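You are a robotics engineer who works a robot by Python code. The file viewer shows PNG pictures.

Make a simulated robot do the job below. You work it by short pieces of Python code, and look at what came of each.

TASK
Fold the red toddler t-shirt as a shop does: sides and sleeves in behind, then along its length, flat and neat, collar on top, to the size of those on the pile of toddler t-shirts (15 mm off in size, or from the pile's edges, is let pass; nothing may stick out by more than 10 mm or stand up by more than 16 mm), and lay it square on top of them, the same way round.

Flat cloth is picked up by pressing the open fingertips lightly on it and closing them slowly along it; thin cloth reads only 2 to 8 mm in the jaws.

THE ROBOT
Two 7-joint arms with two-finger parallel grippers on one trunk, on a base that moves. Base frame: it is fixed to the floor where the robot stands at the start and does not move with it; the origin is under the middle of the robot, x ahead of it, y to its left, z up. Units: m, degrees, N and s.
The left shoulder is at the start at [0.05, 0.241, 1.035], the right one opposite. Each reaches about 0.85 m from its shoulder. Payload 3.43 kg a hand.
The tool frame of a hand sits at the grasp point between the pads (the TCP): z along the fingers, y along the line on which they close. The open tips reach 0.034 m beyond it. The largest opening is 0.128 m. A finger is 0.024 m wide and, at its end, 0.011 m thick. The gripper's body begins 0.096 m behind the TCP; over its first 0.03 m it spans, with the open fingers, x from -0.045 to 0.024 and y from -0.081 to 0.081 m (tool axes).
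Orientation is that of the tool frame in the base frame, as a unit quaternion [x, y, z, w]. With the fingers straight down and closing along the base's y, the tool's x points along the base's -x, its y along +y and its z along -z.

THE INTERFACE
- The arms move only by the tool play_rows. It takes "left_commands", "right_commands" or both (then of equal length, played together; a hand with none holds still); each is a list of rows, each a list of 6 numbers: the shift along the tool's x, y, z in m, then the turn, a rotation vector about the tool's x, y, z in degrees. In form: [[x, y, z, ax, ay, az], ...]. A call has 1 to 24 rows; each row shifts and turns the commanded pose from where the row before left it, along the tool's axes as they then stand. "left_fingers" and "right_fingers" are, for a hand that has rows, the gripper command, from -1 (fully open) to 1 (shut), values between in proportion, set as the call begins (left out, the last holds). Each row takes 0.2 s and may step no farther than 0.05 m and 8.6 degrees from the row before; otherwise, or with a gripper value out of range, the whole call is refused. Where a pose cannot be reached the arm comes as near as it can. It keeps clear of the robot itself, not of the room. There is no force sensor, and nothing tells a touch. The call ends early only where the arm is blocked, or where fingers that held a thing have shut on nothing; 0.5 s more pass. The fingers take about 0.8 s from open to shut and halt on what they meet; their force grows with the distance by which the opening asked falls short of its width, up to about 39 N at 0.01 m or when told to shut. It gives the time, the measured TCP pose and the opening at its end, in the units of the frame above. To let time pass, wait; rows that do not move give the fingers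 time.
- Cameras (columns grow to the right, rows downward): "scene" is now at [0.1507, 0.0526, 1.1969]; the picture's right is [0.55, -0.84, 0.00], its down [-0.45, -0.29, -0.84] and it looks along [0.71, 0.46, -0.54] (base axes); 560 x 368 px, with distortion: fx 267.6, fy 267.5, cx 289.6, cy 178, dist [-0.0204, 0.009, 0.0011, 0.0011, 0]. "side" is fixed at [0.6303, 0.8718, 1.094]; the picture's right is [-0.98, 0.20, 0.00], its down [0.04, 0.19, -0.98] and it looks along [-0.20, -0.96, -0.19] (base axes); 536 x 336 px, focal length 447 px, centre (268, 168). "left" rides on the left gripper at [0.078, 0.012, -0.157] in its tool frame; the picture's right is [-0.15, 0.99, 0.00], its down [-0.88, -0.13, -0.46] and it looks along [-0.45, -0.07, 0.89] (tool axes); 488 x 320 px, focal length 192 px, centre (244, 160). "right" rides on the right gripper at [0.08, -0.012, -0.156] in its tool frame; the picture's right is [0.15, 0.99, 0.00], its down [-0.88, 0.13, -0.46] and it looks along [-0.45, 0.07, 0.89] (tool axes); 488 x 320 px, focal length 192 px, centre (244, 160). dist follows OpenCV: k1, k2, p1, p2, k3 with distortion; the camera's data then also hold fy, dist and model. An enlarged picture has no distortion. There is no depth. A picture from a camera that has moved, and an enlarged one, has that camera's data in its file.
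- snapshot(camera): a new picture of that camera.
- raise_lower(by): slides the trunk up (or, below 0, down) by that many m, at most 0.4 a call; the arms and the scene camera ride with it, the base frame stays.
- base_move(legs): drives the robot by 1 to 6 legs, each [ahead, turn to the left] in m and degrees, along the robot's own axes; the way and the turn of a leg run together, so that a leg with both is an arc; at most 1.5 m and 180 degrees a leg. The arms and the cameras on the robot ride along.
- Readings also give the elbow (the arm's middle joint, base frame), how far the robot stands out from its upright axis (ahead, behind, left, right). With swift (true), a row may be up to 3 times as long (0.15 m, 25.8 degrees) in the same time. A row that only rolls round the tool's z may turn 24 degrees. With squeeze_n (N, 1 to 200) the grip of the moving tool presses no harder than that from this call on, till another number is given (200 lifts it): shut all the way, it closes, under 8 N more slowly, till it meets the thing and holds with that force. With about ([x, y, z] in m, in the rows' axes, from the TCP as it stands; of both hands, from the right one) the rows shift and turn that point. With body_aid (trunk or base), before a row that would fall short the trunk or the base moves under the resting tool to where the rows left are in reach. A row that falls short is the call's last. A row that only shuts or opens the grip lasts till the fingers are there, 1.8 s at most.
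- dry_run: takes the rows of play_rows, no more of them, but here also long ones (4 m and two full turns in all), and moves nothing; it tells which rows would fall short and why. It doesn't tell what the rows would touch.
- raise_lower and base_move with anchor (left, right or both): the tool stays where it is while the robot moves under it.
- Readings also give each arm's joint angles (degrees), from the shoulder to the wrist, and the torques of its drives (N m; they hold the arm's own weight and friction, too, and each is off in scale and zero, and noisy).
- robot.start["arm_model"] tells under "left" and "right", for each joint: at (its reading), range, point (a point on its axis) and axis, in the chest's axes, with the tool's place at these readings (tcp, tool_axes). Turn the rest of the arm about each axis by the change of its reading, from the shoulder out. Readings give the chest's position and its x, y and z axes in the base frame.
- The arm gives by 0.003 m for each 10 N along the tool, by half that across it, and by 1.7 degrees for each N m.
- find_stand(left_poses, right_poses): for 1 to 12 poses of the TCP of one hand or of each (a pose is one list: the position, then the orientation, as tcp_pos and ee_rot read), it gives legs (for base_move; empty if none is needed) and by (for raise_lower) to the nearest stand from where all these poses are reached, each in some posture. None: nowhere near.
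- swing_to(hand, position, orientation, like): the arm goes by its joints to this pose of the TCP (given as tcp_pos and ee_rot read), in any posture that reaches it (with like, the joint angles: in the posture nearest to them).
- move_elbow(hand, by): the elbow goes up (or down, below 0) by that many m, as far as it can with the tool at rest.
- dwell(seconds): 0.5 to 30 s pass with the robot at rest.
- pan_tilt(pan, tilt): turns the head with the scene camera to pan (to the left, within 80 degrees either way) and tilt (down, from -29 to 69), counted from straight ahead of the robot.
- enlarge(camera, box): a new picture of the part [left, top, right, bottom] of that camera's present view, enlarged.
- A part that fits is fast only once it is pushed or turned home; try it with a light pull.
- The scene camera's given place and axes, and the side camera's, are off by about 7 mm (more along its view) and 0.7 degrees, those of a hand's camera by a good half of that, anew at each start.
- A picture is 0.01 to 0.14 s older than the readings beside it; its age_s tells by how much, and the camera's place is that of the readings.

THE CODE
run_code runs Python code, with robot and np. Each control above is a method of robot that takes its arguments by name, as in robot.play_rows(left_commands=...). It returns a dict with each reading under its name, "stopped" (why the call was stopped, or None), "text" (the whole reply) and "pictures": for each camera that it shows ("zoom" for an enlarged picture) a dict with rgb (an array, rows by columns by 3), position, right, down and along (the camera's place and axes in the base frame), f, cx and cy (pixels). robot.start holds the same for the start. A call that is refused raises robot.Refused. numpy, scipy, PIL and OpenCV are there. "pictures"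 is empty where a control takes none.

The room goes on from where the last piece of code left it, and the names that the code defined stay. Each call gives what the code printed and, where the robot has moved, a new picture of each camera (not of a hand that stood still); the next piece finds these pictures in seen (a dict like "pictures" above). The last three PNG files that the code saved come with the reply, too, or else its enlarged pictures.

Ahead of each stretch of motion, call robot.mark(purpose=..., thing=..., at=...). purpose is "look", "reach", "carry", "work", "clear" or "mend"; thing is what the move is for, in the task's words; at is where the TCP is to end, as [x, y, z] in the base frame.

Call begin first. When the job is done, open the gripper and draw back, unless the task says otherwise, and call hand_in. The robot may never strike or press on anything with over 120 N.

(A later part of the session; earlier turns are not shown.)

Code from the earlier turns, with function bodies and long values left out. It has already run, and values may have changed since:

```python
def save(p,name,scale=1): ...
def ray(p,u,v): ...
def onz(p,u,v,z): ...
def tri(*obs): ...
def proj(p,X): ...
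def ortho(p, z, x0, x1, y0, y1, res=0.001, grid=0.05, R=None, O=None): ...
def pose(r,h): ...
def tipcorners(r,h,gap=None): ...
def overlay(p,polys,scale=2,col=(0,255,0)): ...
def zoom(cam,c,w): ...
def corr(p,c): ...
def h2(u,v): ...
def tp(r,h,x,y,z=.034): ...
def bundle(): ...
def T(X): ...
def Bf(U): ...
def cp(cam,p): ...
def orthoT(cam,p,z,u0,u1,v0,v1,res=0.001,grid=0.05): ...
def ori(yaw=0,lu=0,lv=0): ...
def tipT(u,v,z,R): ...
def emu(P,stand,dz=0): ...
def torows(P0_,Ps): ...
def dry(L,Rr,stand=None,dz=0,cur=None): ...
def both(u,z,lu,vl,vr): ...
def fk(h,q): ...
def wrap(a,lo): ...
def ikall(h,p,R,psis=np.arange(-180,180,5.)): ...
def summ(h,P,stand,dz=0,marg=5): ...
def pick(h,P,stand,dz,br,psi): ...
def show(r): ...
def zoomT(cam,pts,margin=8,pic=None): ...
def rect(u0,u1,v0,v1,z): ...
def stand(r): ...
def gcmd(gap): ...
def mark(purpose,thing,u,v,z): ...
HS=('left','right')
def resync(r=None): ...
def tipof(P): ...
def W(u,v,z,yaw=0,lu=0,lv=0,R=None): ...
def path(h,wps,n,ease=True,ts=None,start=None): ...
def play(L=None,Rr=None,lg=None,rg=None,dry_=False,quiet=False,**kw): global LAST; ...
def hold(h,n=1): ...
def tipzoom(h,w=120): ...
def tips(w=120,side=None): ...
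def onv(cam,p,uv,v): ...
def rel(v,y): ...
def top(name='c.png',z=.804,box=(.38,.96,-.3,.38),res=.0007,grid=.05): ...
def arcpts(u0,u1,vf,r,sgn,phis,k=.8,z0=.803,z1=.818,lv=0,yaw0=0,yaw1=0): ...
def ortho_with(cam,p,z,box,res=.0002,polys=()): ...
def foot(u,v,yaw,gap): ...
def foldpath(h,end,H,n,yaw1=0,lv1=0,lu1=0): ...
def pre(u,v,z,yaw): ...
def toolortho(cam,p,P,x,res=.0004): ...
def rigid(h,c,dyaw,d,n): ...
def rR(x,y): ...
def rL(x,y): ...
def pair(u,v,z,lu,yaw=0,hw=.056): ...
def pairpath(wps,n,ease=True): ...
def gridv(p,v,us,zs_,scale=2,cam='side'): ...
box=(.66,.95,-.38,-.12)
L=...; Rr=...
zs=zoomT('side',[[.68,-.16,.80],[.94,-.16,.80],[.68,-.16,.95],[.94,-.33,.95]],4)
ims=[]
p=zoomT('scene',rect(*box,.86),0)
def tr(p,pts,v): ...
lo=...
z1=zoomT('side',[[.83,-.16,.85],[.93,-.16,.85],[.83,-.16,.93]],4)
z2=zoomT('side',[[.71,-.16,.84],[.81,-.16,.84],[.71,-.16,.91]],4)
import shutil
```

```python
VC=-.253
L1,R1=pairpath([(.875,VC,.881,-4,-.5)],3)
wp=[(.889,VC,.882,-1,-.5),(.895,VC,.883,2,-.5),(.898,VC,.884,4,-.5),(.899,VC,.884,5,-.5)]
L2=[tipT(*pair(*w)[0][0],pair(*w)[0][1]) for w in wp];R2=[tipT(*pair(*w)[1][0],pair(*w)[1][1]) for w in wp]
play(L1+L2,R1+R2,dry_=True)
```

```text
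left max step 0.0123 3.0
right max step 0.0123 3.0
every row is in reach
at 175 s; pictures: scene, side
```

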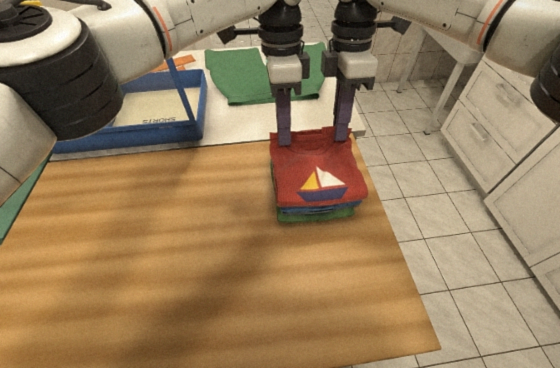

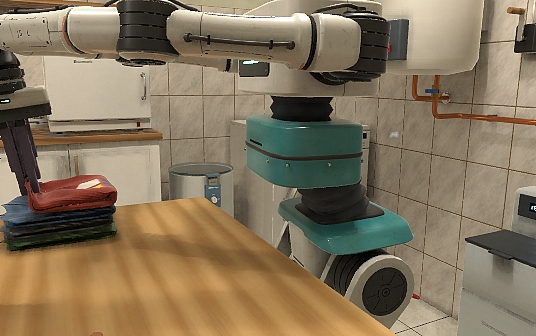

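```python
mark('carry','folded red toddler t-shirt onto the pile',.899,VC,.884)
play(L1,R1,quiet=True)
play(L2,R2,lg=.040,rg=.040)
def look3(z=.875):
    zs=zoomT('side',[[.70,-.16,.83],[.94,-.16,.83],[.70,-.16,.92],[.94,-.33,.92]],4)
    save(gridv(zs,-.168,np.arange(.70,.921,.02),np.arange(.84,.921,.02)),'b.png')
    ims=[]
    for h in HS:
        p=zoomT(h,rect(*box,z),0)
        ims.append(orthoT(h,p,z,*box,res=.0005,grid=.02))
    save(np.hstack(ims),'a.png')
    p=zoomT('scene',rect(.70,.94,-.35,-.15,.87),0);save(p,'c.png',2)
    return zs
zs=look3()
```

```text
stopped None t 177.1
left tip [ 0.8997 -0.1971  0.8843] dir [ 0.088 -0.001 -0.996] gap 0.0396 q [94.3, 1.5, -96.9, 52.7, 93.3, -84.6, -31.1]
right tip [ 0.8974 -0.3091  0.8844] dir [ 0.087 -0.002 -0.996] gap 0.0396 q [96.7, 14.3, -101.1, 60.6, 97.2, -81.1, -52.2]
chest [ 0.3155 -0.127   1.1444] heading -8.1
left err mm [ 0.2 -0.1  0.3] tq [14.4, -0.7, 5.94, -1.45, 0.01, -0.12, -0.15]
right err mm [-1.1 -0.1  0.4] tq [15.79, 0.27, 4.51, -2.72, 0.2, -0.01, -0.09]
at 177 s; pictures: scene, right, left, side, b.png, a.png, c.png
```

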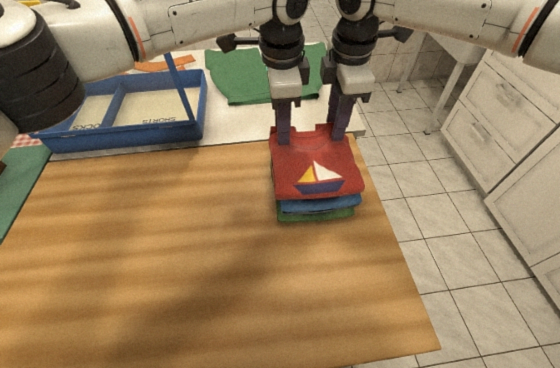

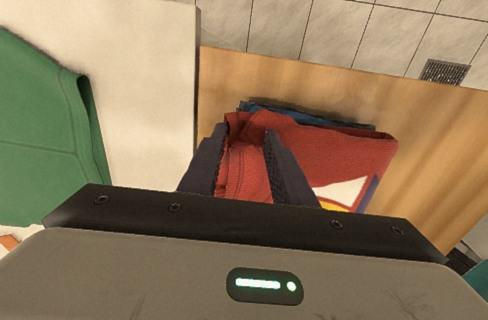

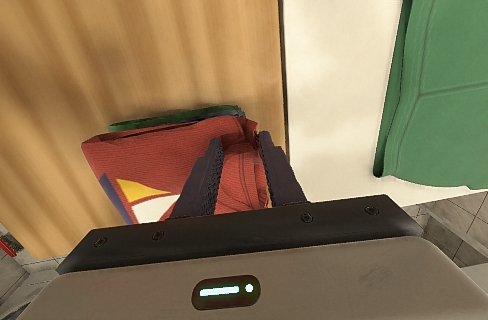

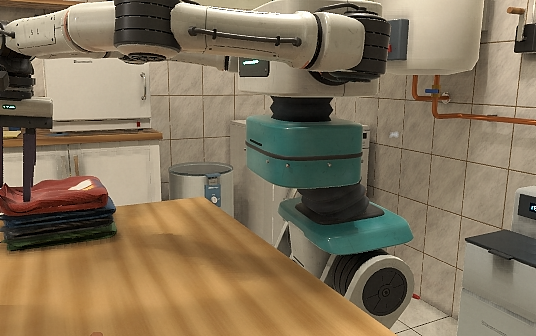

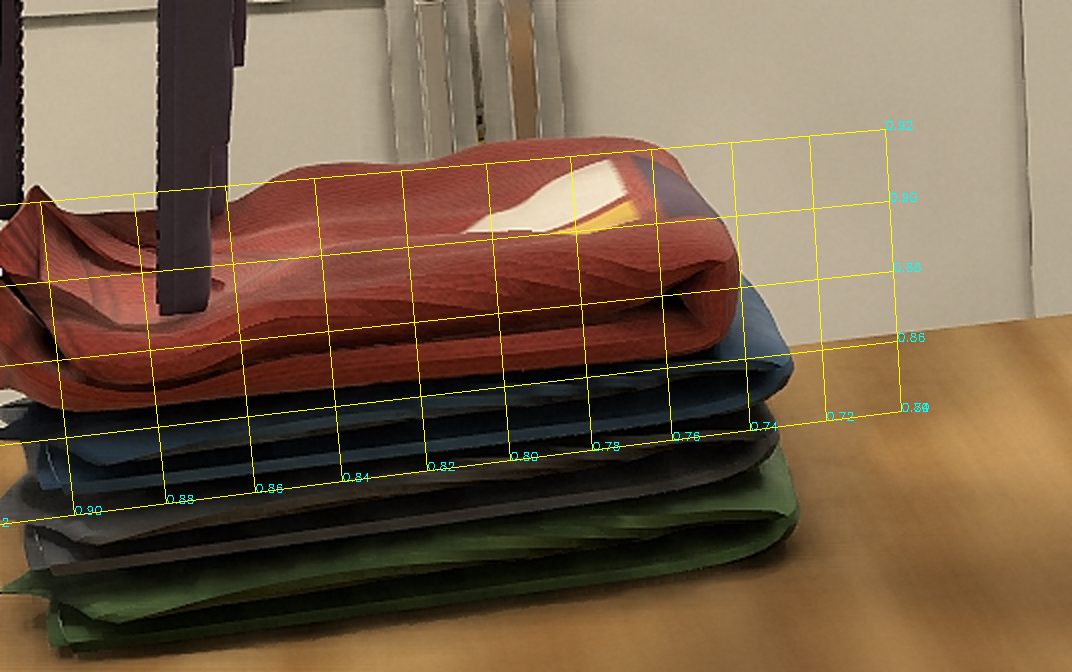

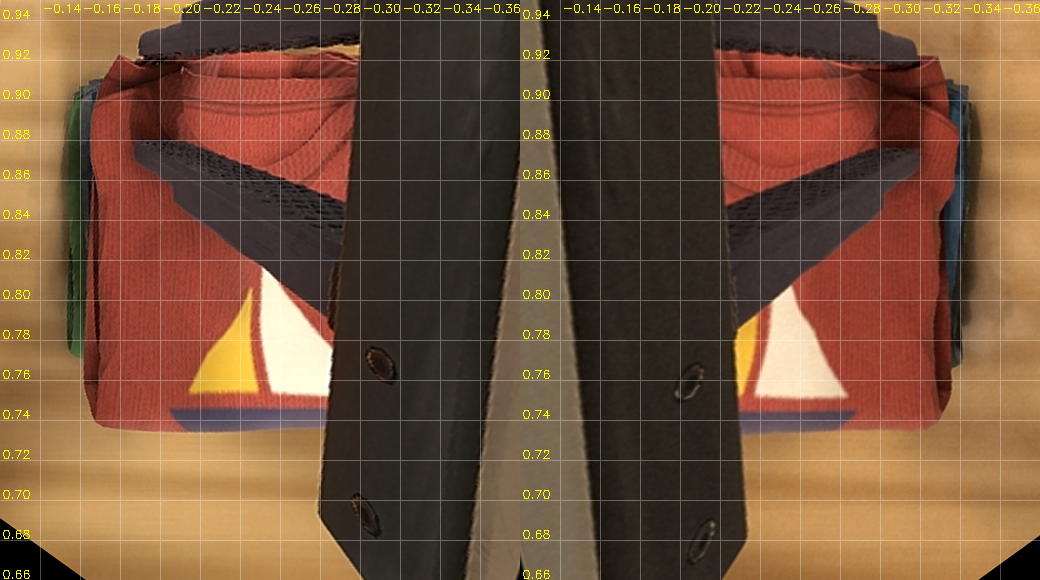

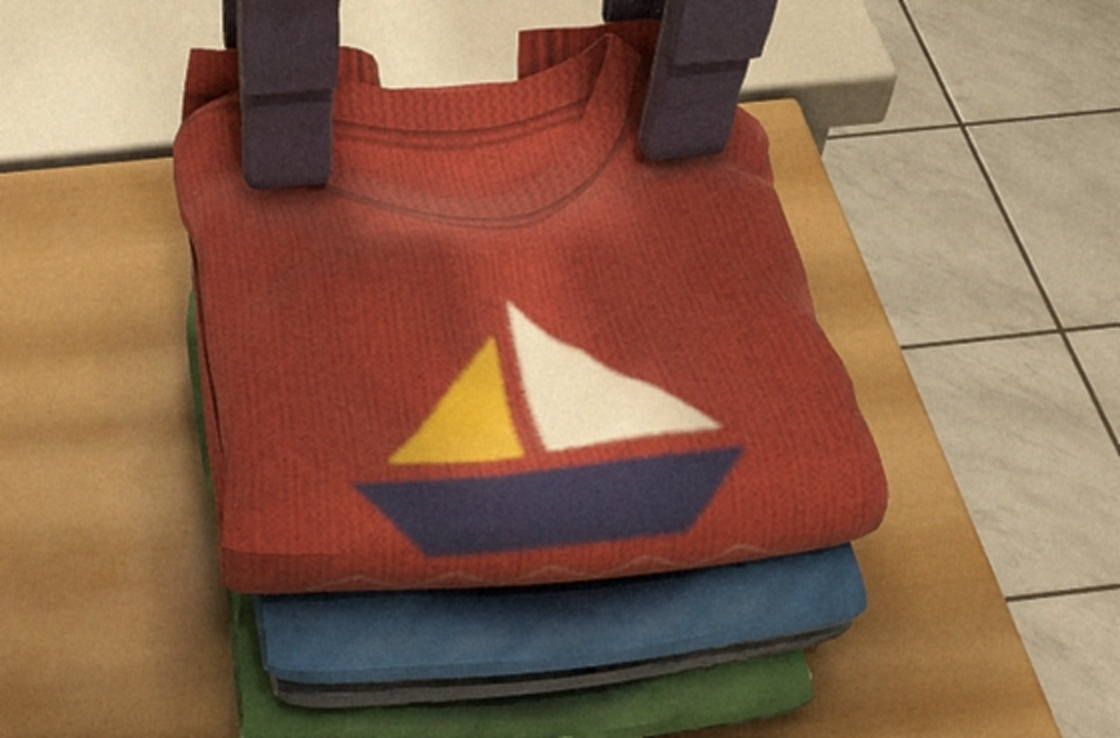

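```python
mark('mend','slide the red t-shirt back square on the pile',.877,VC,.878)
L,Rr=pairpath([(.898,VC,.8785,4,-.5),(.895,VC,.8775,3.5,-.5),(.888,VC,.8775,3,-.5)],6)
play(L,Rr)
zs=look3()
```

```text
stopped None t 178.6
left tip [ 0.8888 -0.1965  0.8775] dir [ 0.056  0.002 -0.998] gap 0.0396 q [93.5, 1.8, -96.6, 53.6, 93.8, -85.5, -30.6]
right tip [ 0.8863 -0.3085  0.8779] dir [ 0.055  0.004 -0.998] gap 0.0396 q [96.0, 15.0, -100.8, 61.7, 97.8, -82.1, -51.9]
chest [ 0.3156 -0.1269  1.1444] heading -8.1
left err mm [ 0.3  0.5 -0. ] tq [14.95, -0.27, 5.86, -1.33, 0.08, -0.24, -0.18]
right err mm [-1.2  0.5  0.4] tq [16.36, 0.95, 4.35, -2.42, 0.15, -0.06, -0.04]
at 179 s; pictures: scene, right, left, side, b.png, a.png, c.png
```

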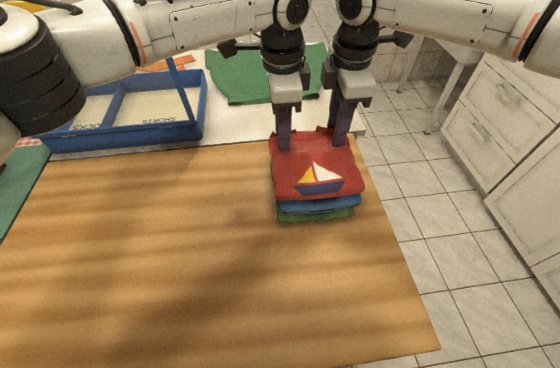

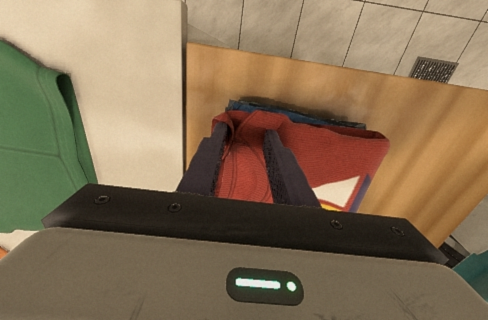

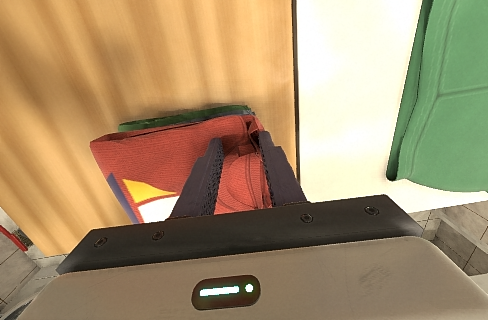

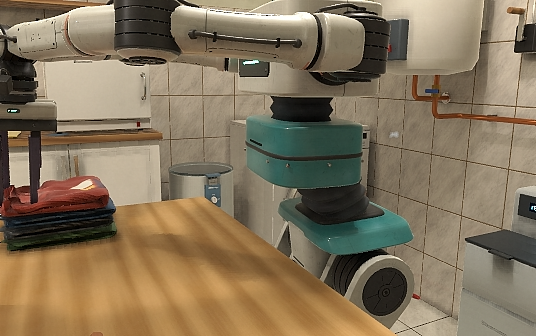

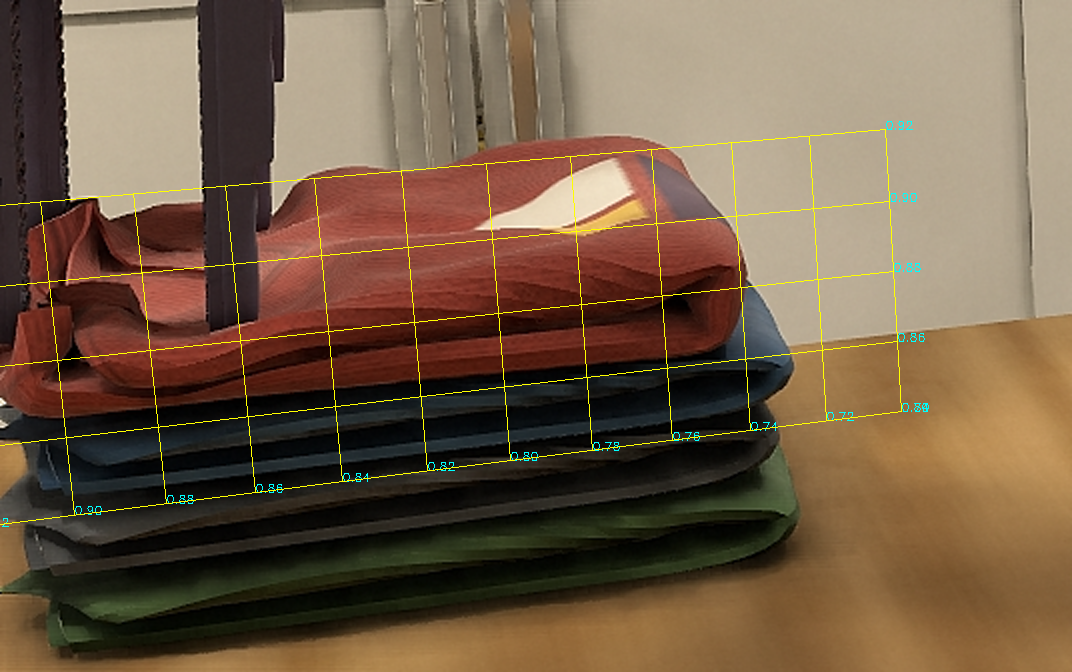

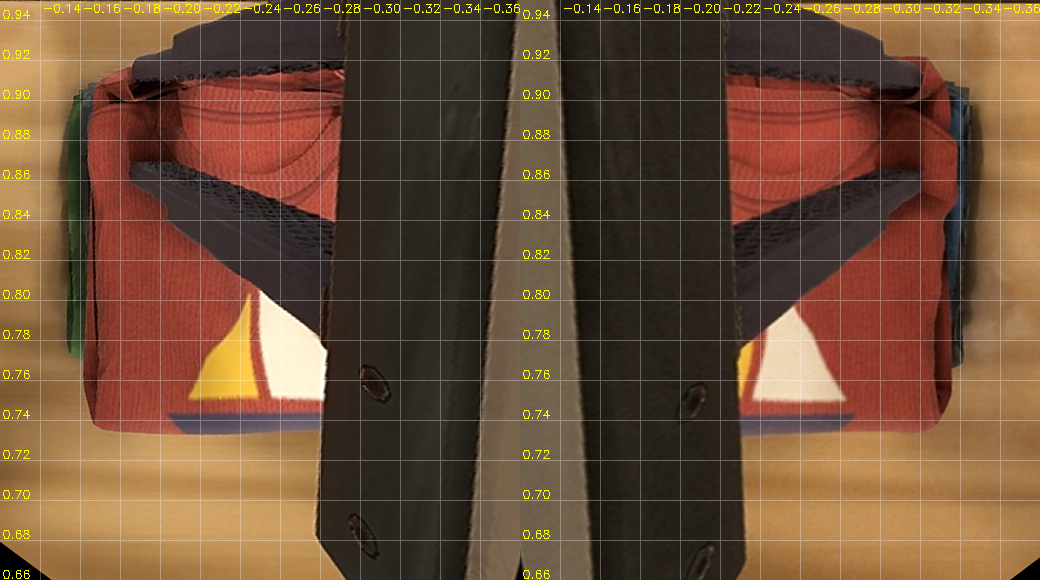

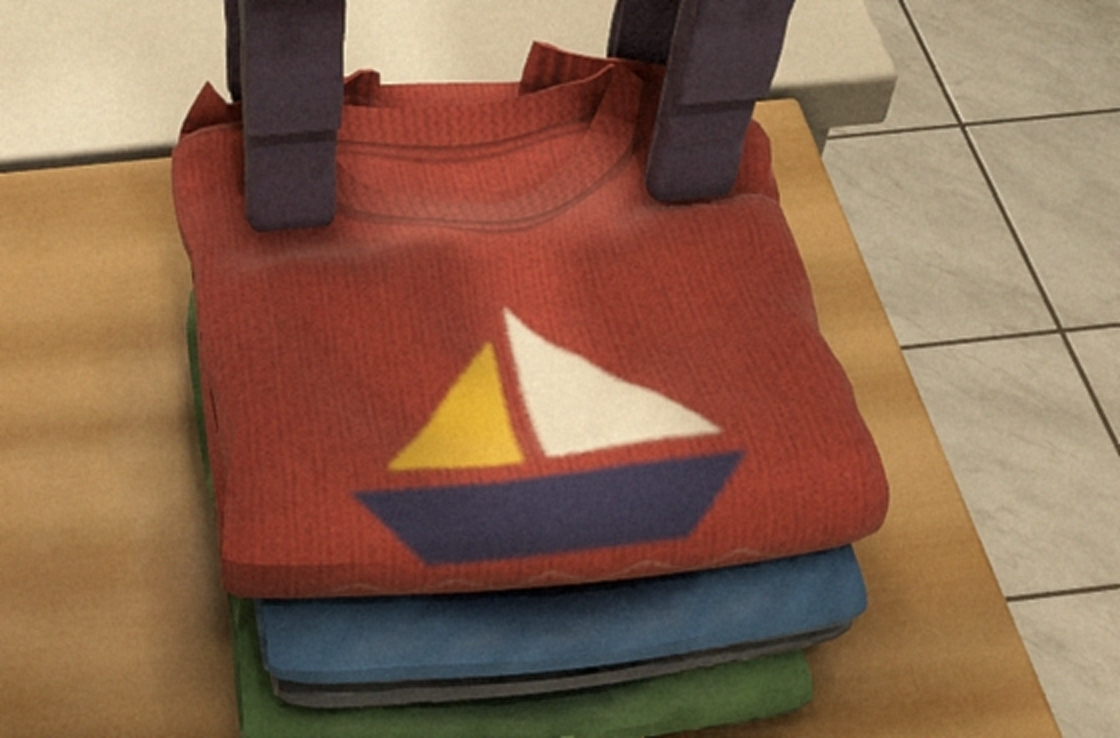

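```python
z1=zoomT('side',[[.85,-.16,.85],[.925,-.16,.85],[.85,-.16,.91]],4);save(z1,'b.png',2)
ims=[]
for h,s in(('left',1),('right',-1)):
    ims.append(zoomT(h,rect(.85,.93,VC+s*.03,VC+s*.095,.88),0)['rgb'])
save(np.vstack(ims),'a.png',2)
p=zoomT('scene',rect(.85,.94,-.35,-.15,.88),0);save(p,'c.png',2)
```

```text
at 179 s; pictures: b.png, a.png, c.png
```

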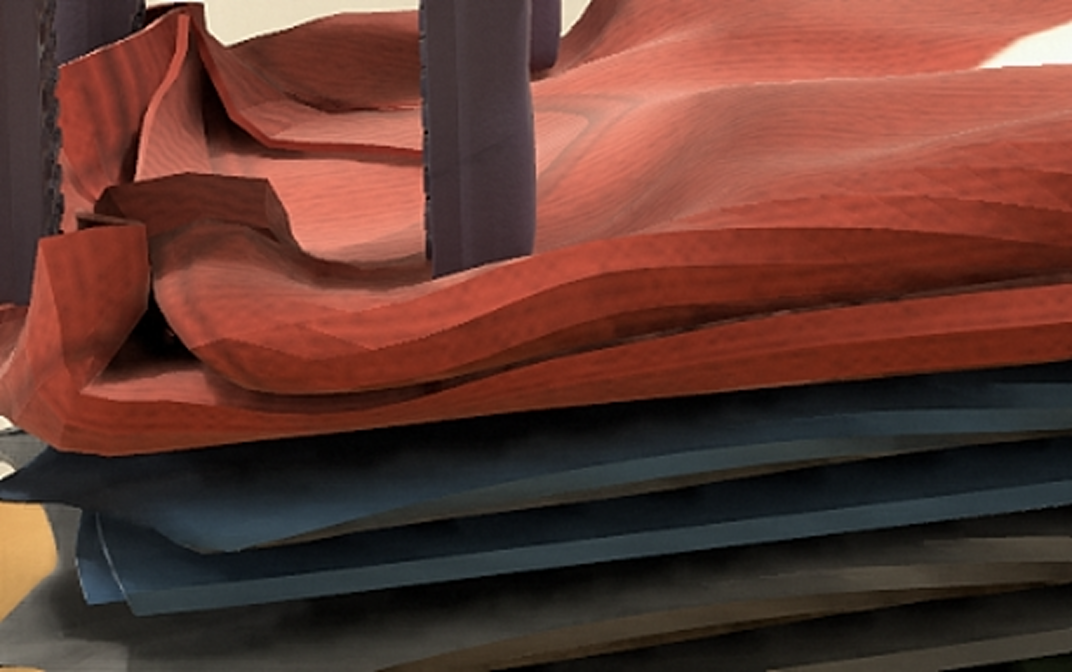

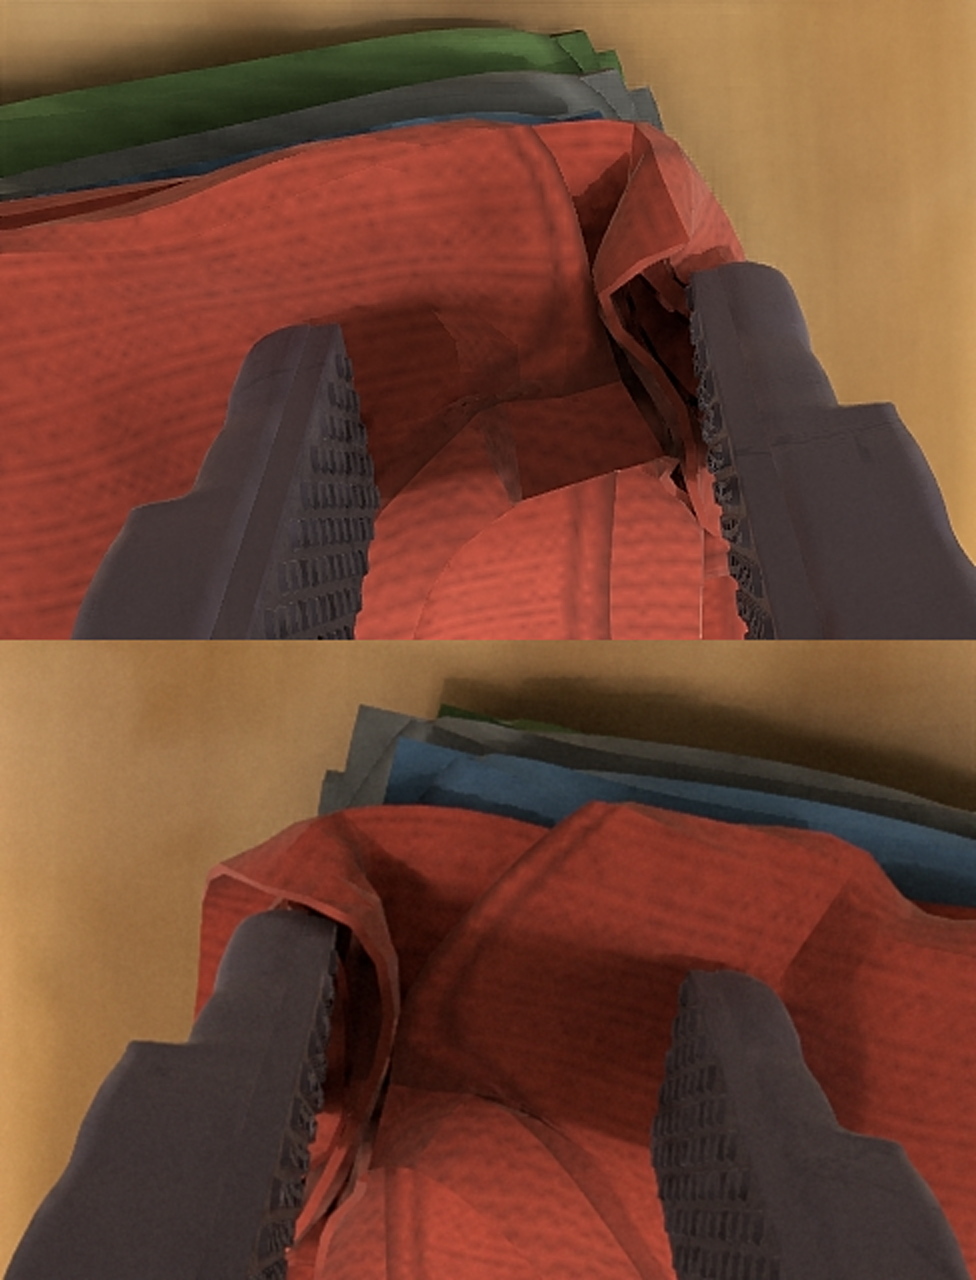

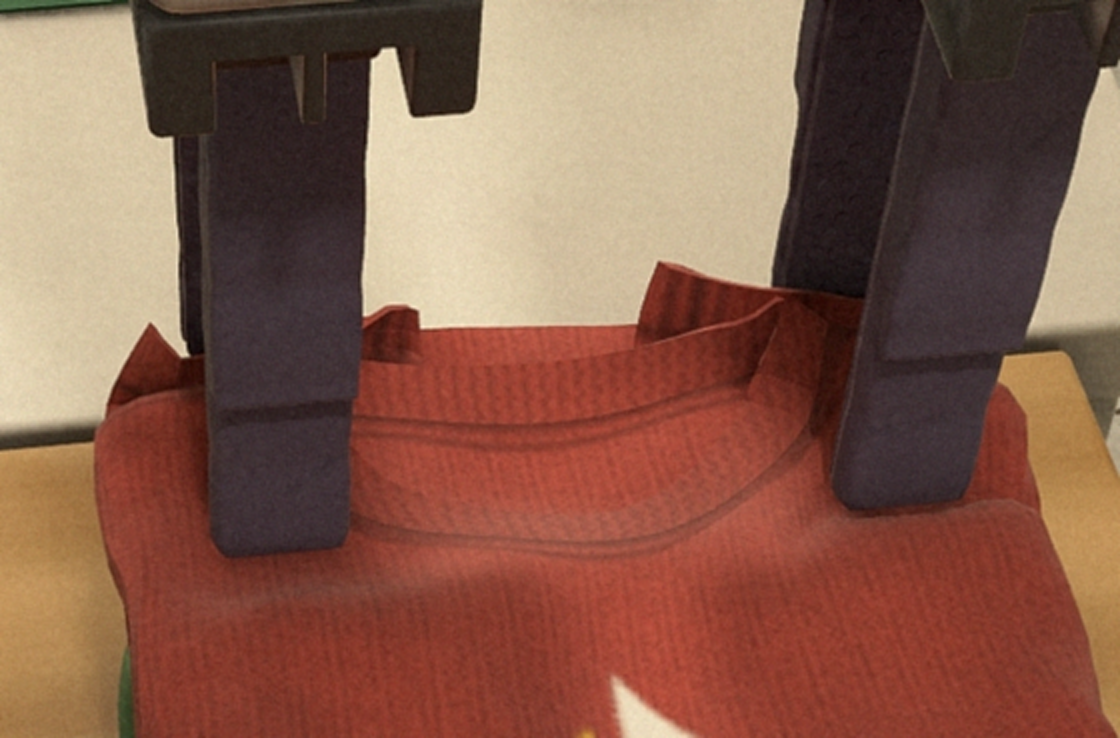

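```python
def nearw(u,z,lu,gap,vc=VC,yaw=-.5):
    "pair waypoint from the near fingertip's centre"
    r=gap/2+.0055;a=np.radians(lu)
    return (u+r*np.cos(a),vc,z+r*np.sin(a),lu,yaw)
def rowsw(wp): return [tipT(*pair(*w)[0][0],pair(*w)[0][1]) for w in wp],[tipT(*pair(*w)[1][0],pair(*w)[1][1]) for w in wp]
G=.066
wp=[(.892,VC,.8805,5,-.5),(.898,VC,.883,7.5,-.5),nearw(.864,.877,9.5,G),nearw(.864,.875,10,G),nearw(.864,.872,10,G),nearw(.864,.8705,10,G)]
L,Rr=rowsw(wp)
play(L,Rr,lg=G,rg=G)
zs=look3()
```

```text
stopped None t 180.1
left tip [ 0.9017 -0.1968  0.8779] dir [ 0.167 -0.003 -0.986] gap 0.0657 q [95.3, 4.0, -99.8, 60.4, 90.5, -80.1, -25.5]
right tip [ 0.9    -0.3093  0.8784] dir [ 0.172  0.001 -0.985] gap 0.0666 q [96.6, 18.0, -101.6, 68.6, 92.7, -76.0, -47.1]
chest [ 0.3154 -0.1269  1.1445] heading -8.1
left err mm [-0.7  0.2  0.7] tq [14.0, -0.15, 5.78, -1.6, -0.29, -0.08, -0.13]
right err mm [-1.4 -0.3  1.2] tq [15.07, 0.6, 4.46, -2.88, 0.05, 0.09, -0.05]
at 180 s; pictures: scene, right, left, side, b.png, a.png, c.png
```

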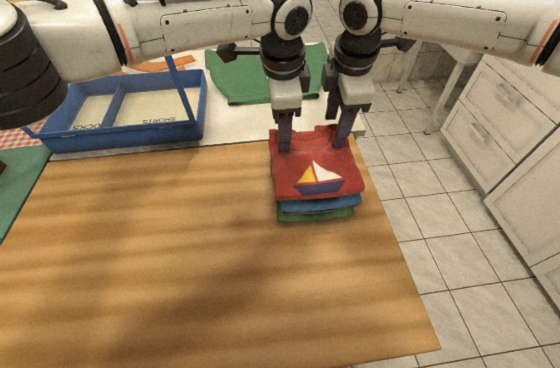

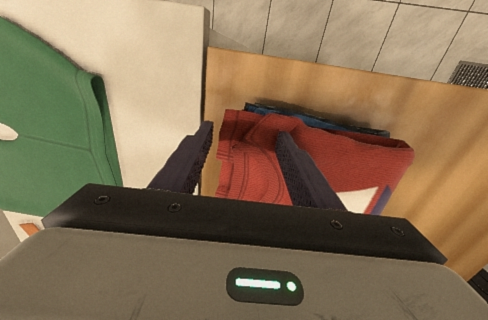

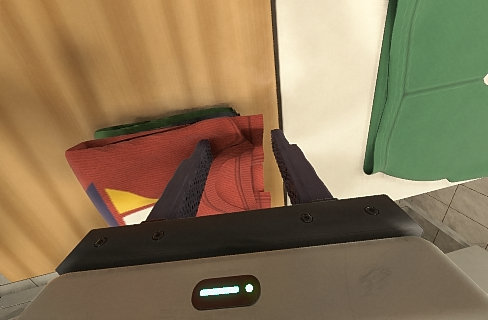

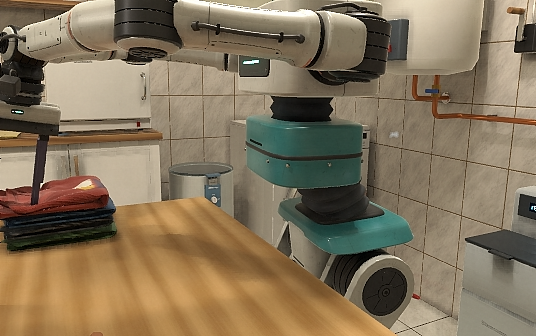

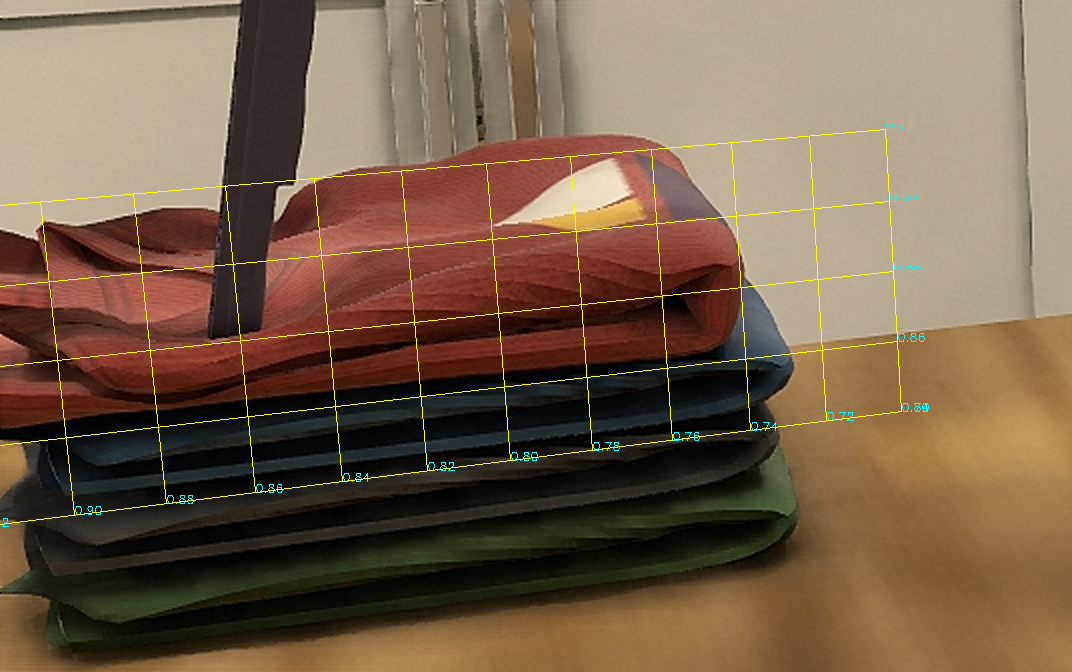

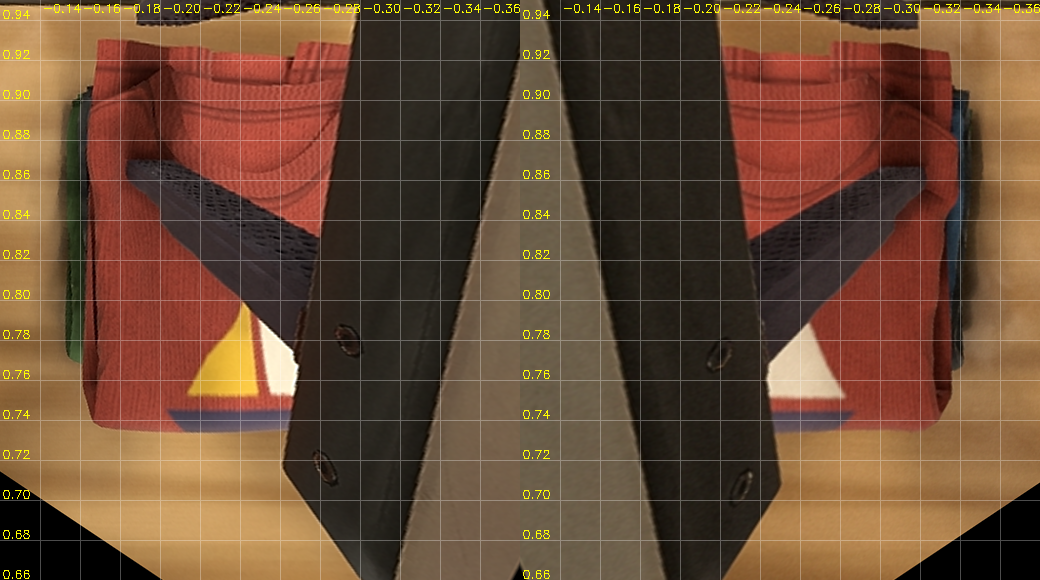

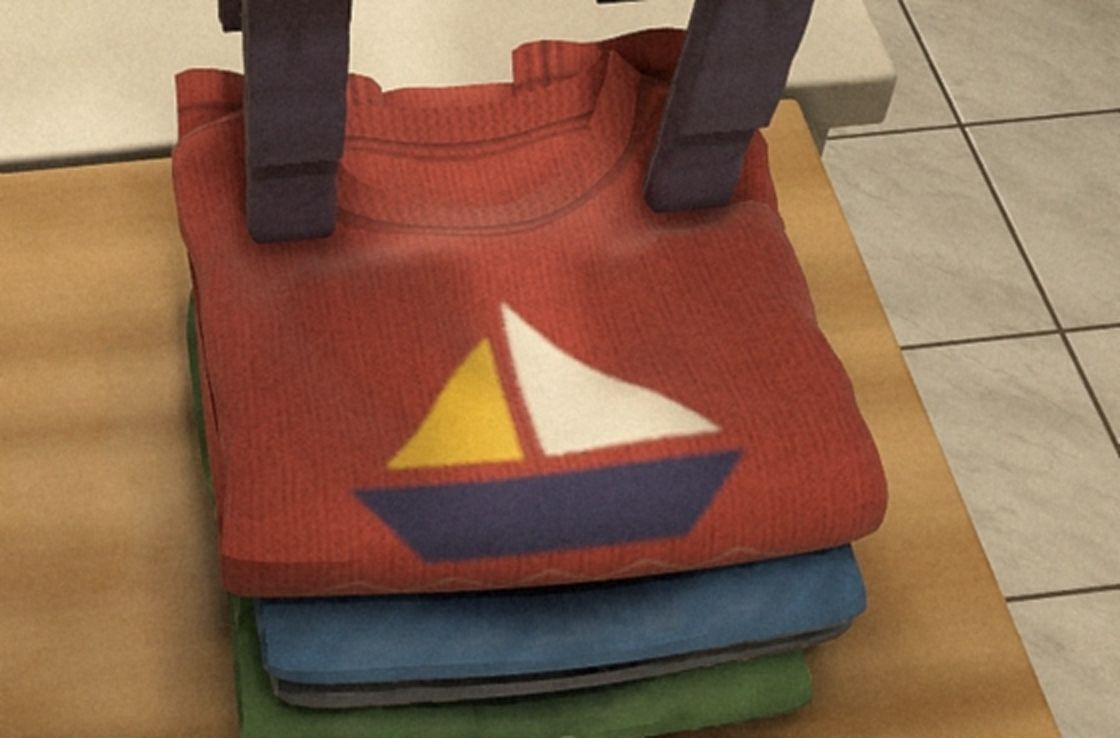

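```python
L,Rr=pairpath([nearw(.856,.8703,10,G)],3)
play(L,Rr)
zs=look3()
```

```text
stopped None t 181.3
left tip [ 0.8949 -0.1966  0.8775] dir [ 0.17  -0.003 -0.985] gap 0.0654 q [95.5, 4.8, -99.8, 63.0, 90.2, -80.1, -23.7]
right tip [ 0.8924 -0.3088  0.878 ] dir [ 0.174  0.002 -0.985] gap 0.0663 q [97.6, 19.1, -102.9, 71.5, 93.2, -75.2, -45.4]
chest [ 0.3155 -0.127   1.1446] heading -8.1
left err mm [0.5 0.4 0.5] tq [13.05, -1.09, 6.04, -1.22, 0.26, -0.28, -0.21]
right err mm [-1.   0.2  1. ] tq [14.45, 0.31, 4.49, -2.73, 0.29, -0.13, -0.09]
at 182 s; pictures: scene, right, left, side, b.png, a.png, c.png
```

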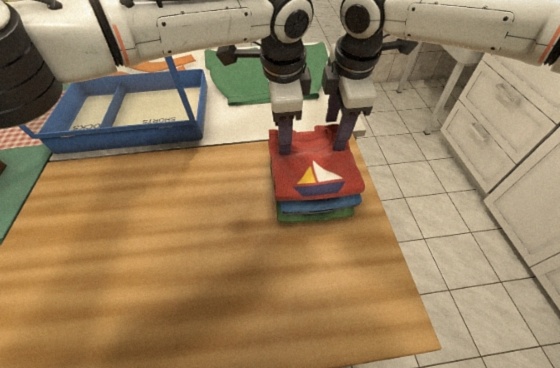

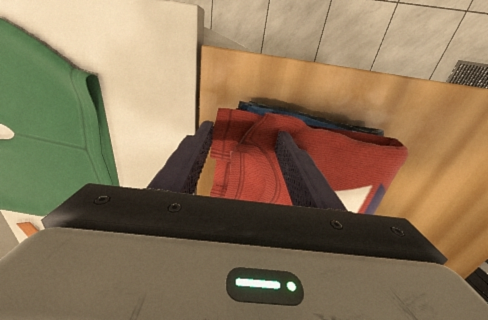

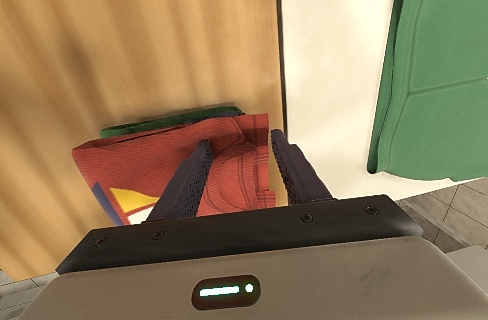

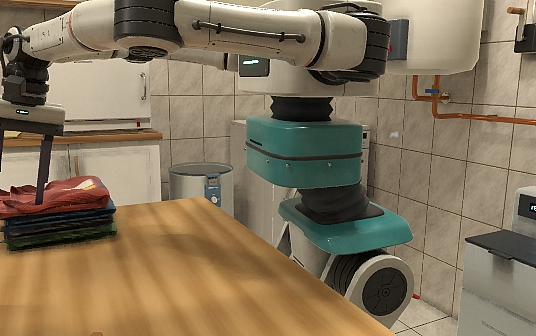

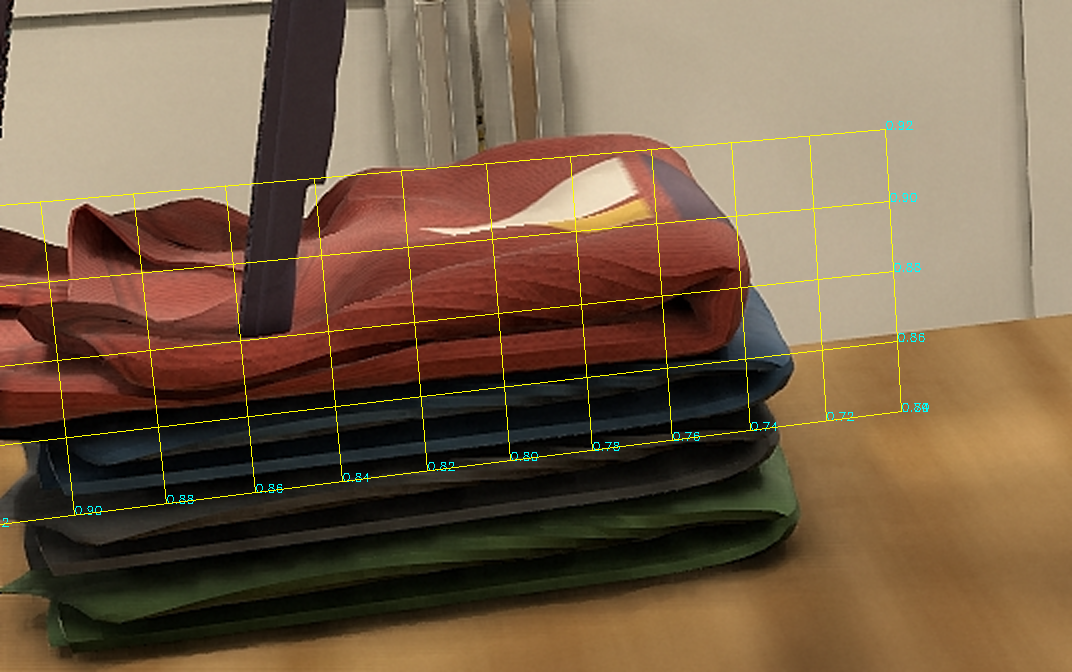

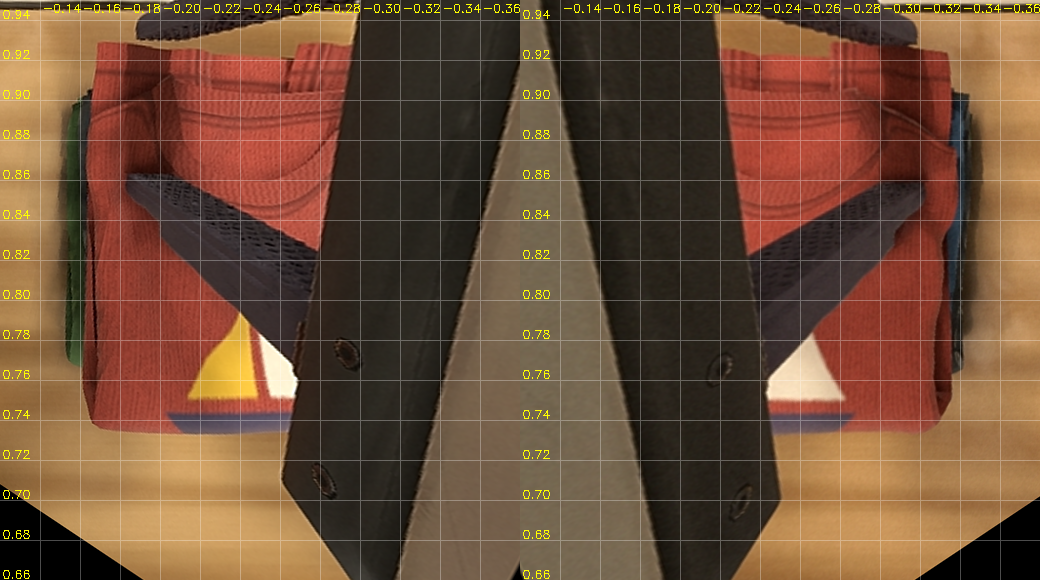

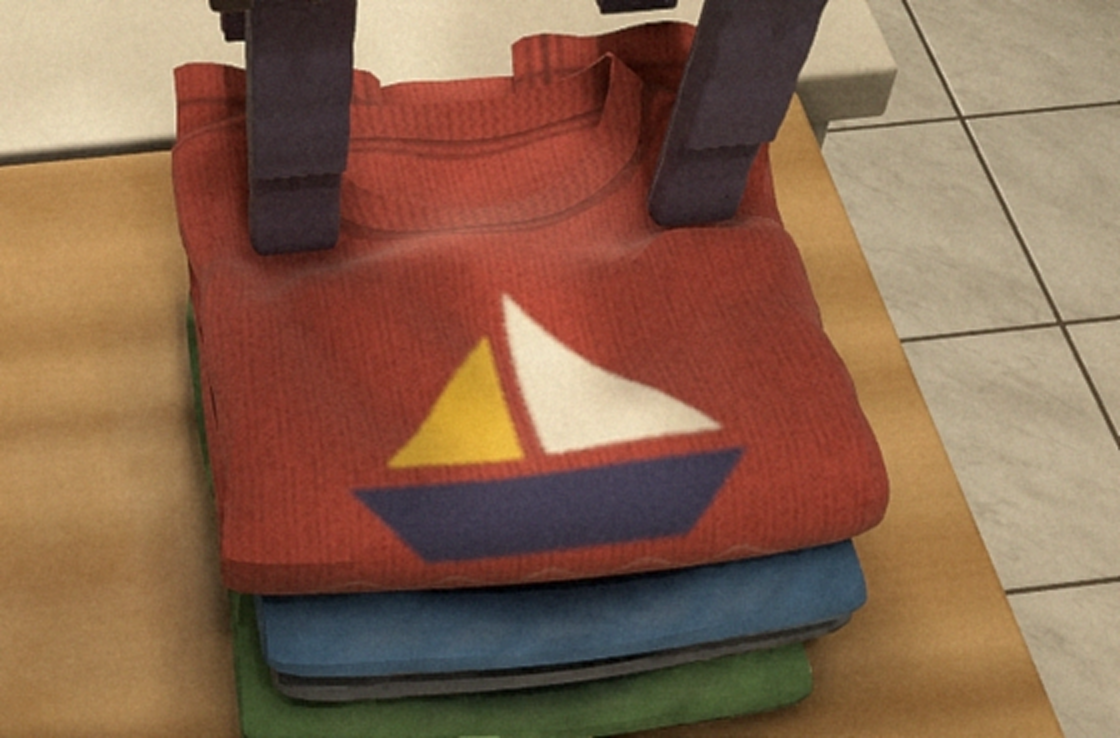

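```python
mark('work','smooth the collar half of the red t-shirt over its hem',.925,VC,.877)
L,Rr=pairpath([nearw(.880,.8706,10,G)],7)
play(L,Rr)
box=(.70,.97,-.38,-.12)
zs=look3()
```

```text
stopped None t 183.9
left tip [ 0.9174 -0.1971  0.8775] dir [ 0.167 -0.003 -0.986] gap 0.0657 q [94.3, 2.1, -99.1, 54.5, 90.3, -80.4, -29.4]
right tip [ 0.9156 -0.3092  0.8777] dir [ 0.172  0.001 -0.985] gap 0.0666 q [96.1, 15.3, -101.9, 62.6, 93.8, -75.9, -50.5]
chest [ 0.3154 -0.1269  1.1446] heading -8.1
left err mm [-1.  -0.1  0.2] tq [14.22, 0.83, 5.59, -1.23, -0.37, 0.05, -0.08]
right err mm [-1.8 -0.2  0.4] tq [15.8, 1.12, 4.4, -2.61, 0.07, 0.18, -0.04]
at 184 s; pictures: scene, right, left, side, b.png, a.png, c.png
```

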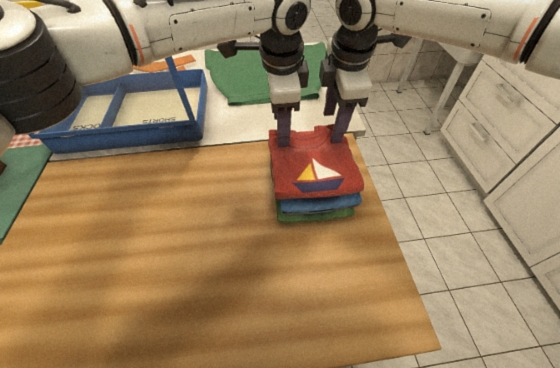

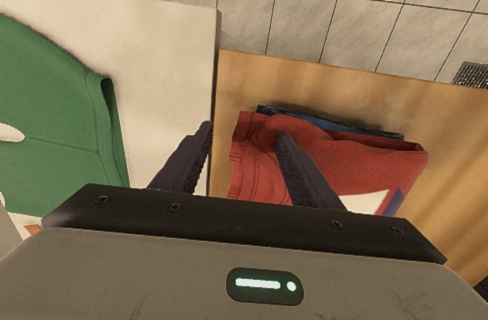

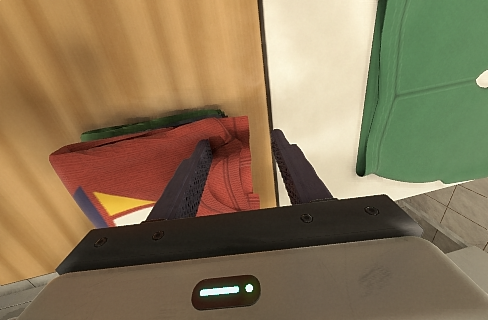

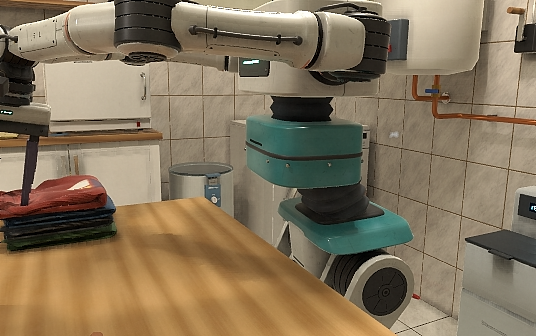

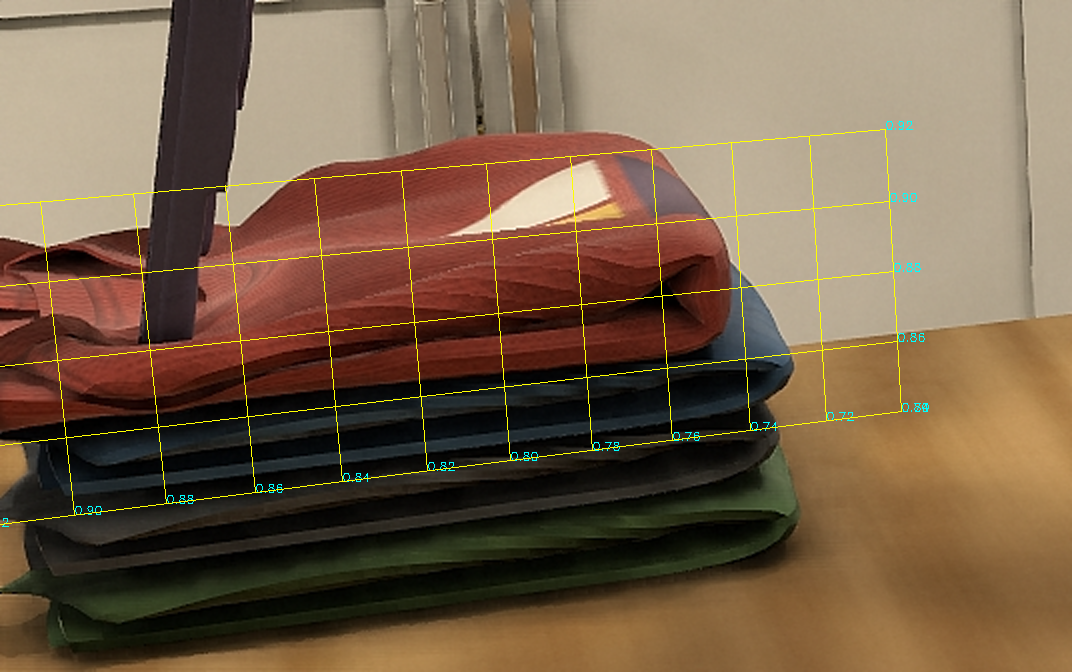

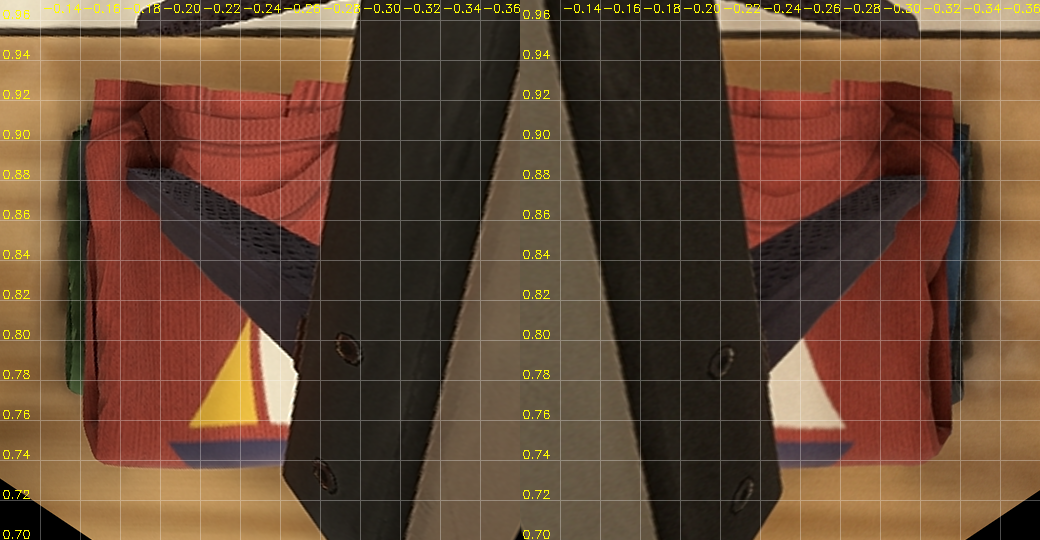

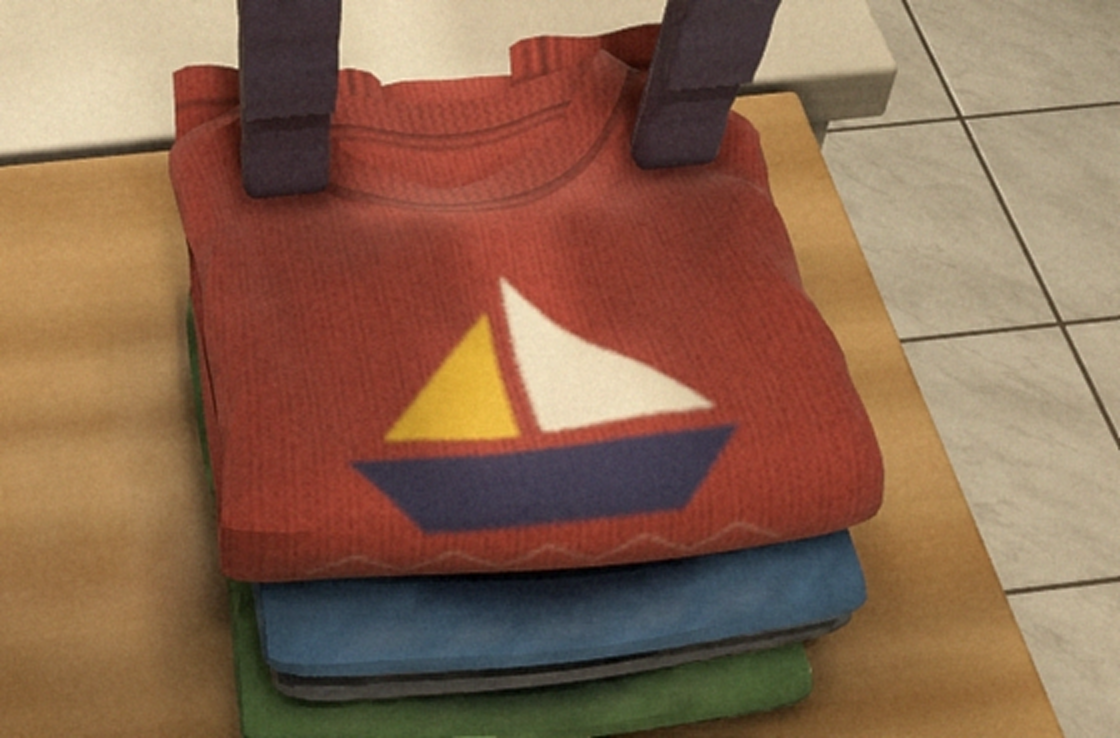

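```python
L,Rr=pairpath([nearw(.8802,.8688,10,G),nearw(.8925,.8686,10,G)],6)
play(L,Rr)
zs=look3()
```

```text
stopped None t 185.4
left tip [ 0.9292 -0.1972  0.8751] dir [ 0.165 -0.002 -0.986] gap 0.0657 q [93.5, 0.1, -98.7, 49.1, 90.4, -80.4, -32.8]
right tip [ 0.9282 -0.309   0.8764] dir [ 0.169  0.001 -0.986] gap 0.0666 q [95.2, 12.8, -101.3, 57.0, 94.1, -76.3, -53.6]
chest [ 0.3153 -0.1269  1.1446] heading -8.1
left err mm [-1.7 -0.2 -0.2] tq [14.48, 0.28, 4.99, -1.35, -0.66, 0.18, -0.05]
right err mm [-1.7 -0.   1.1] tq [15.89, 0.59, 4.1, -2.49, -0.01, 0.28, -0.06]
at 186 s; pictures: scene, right, left, side, b.png, a.png, c.png
```

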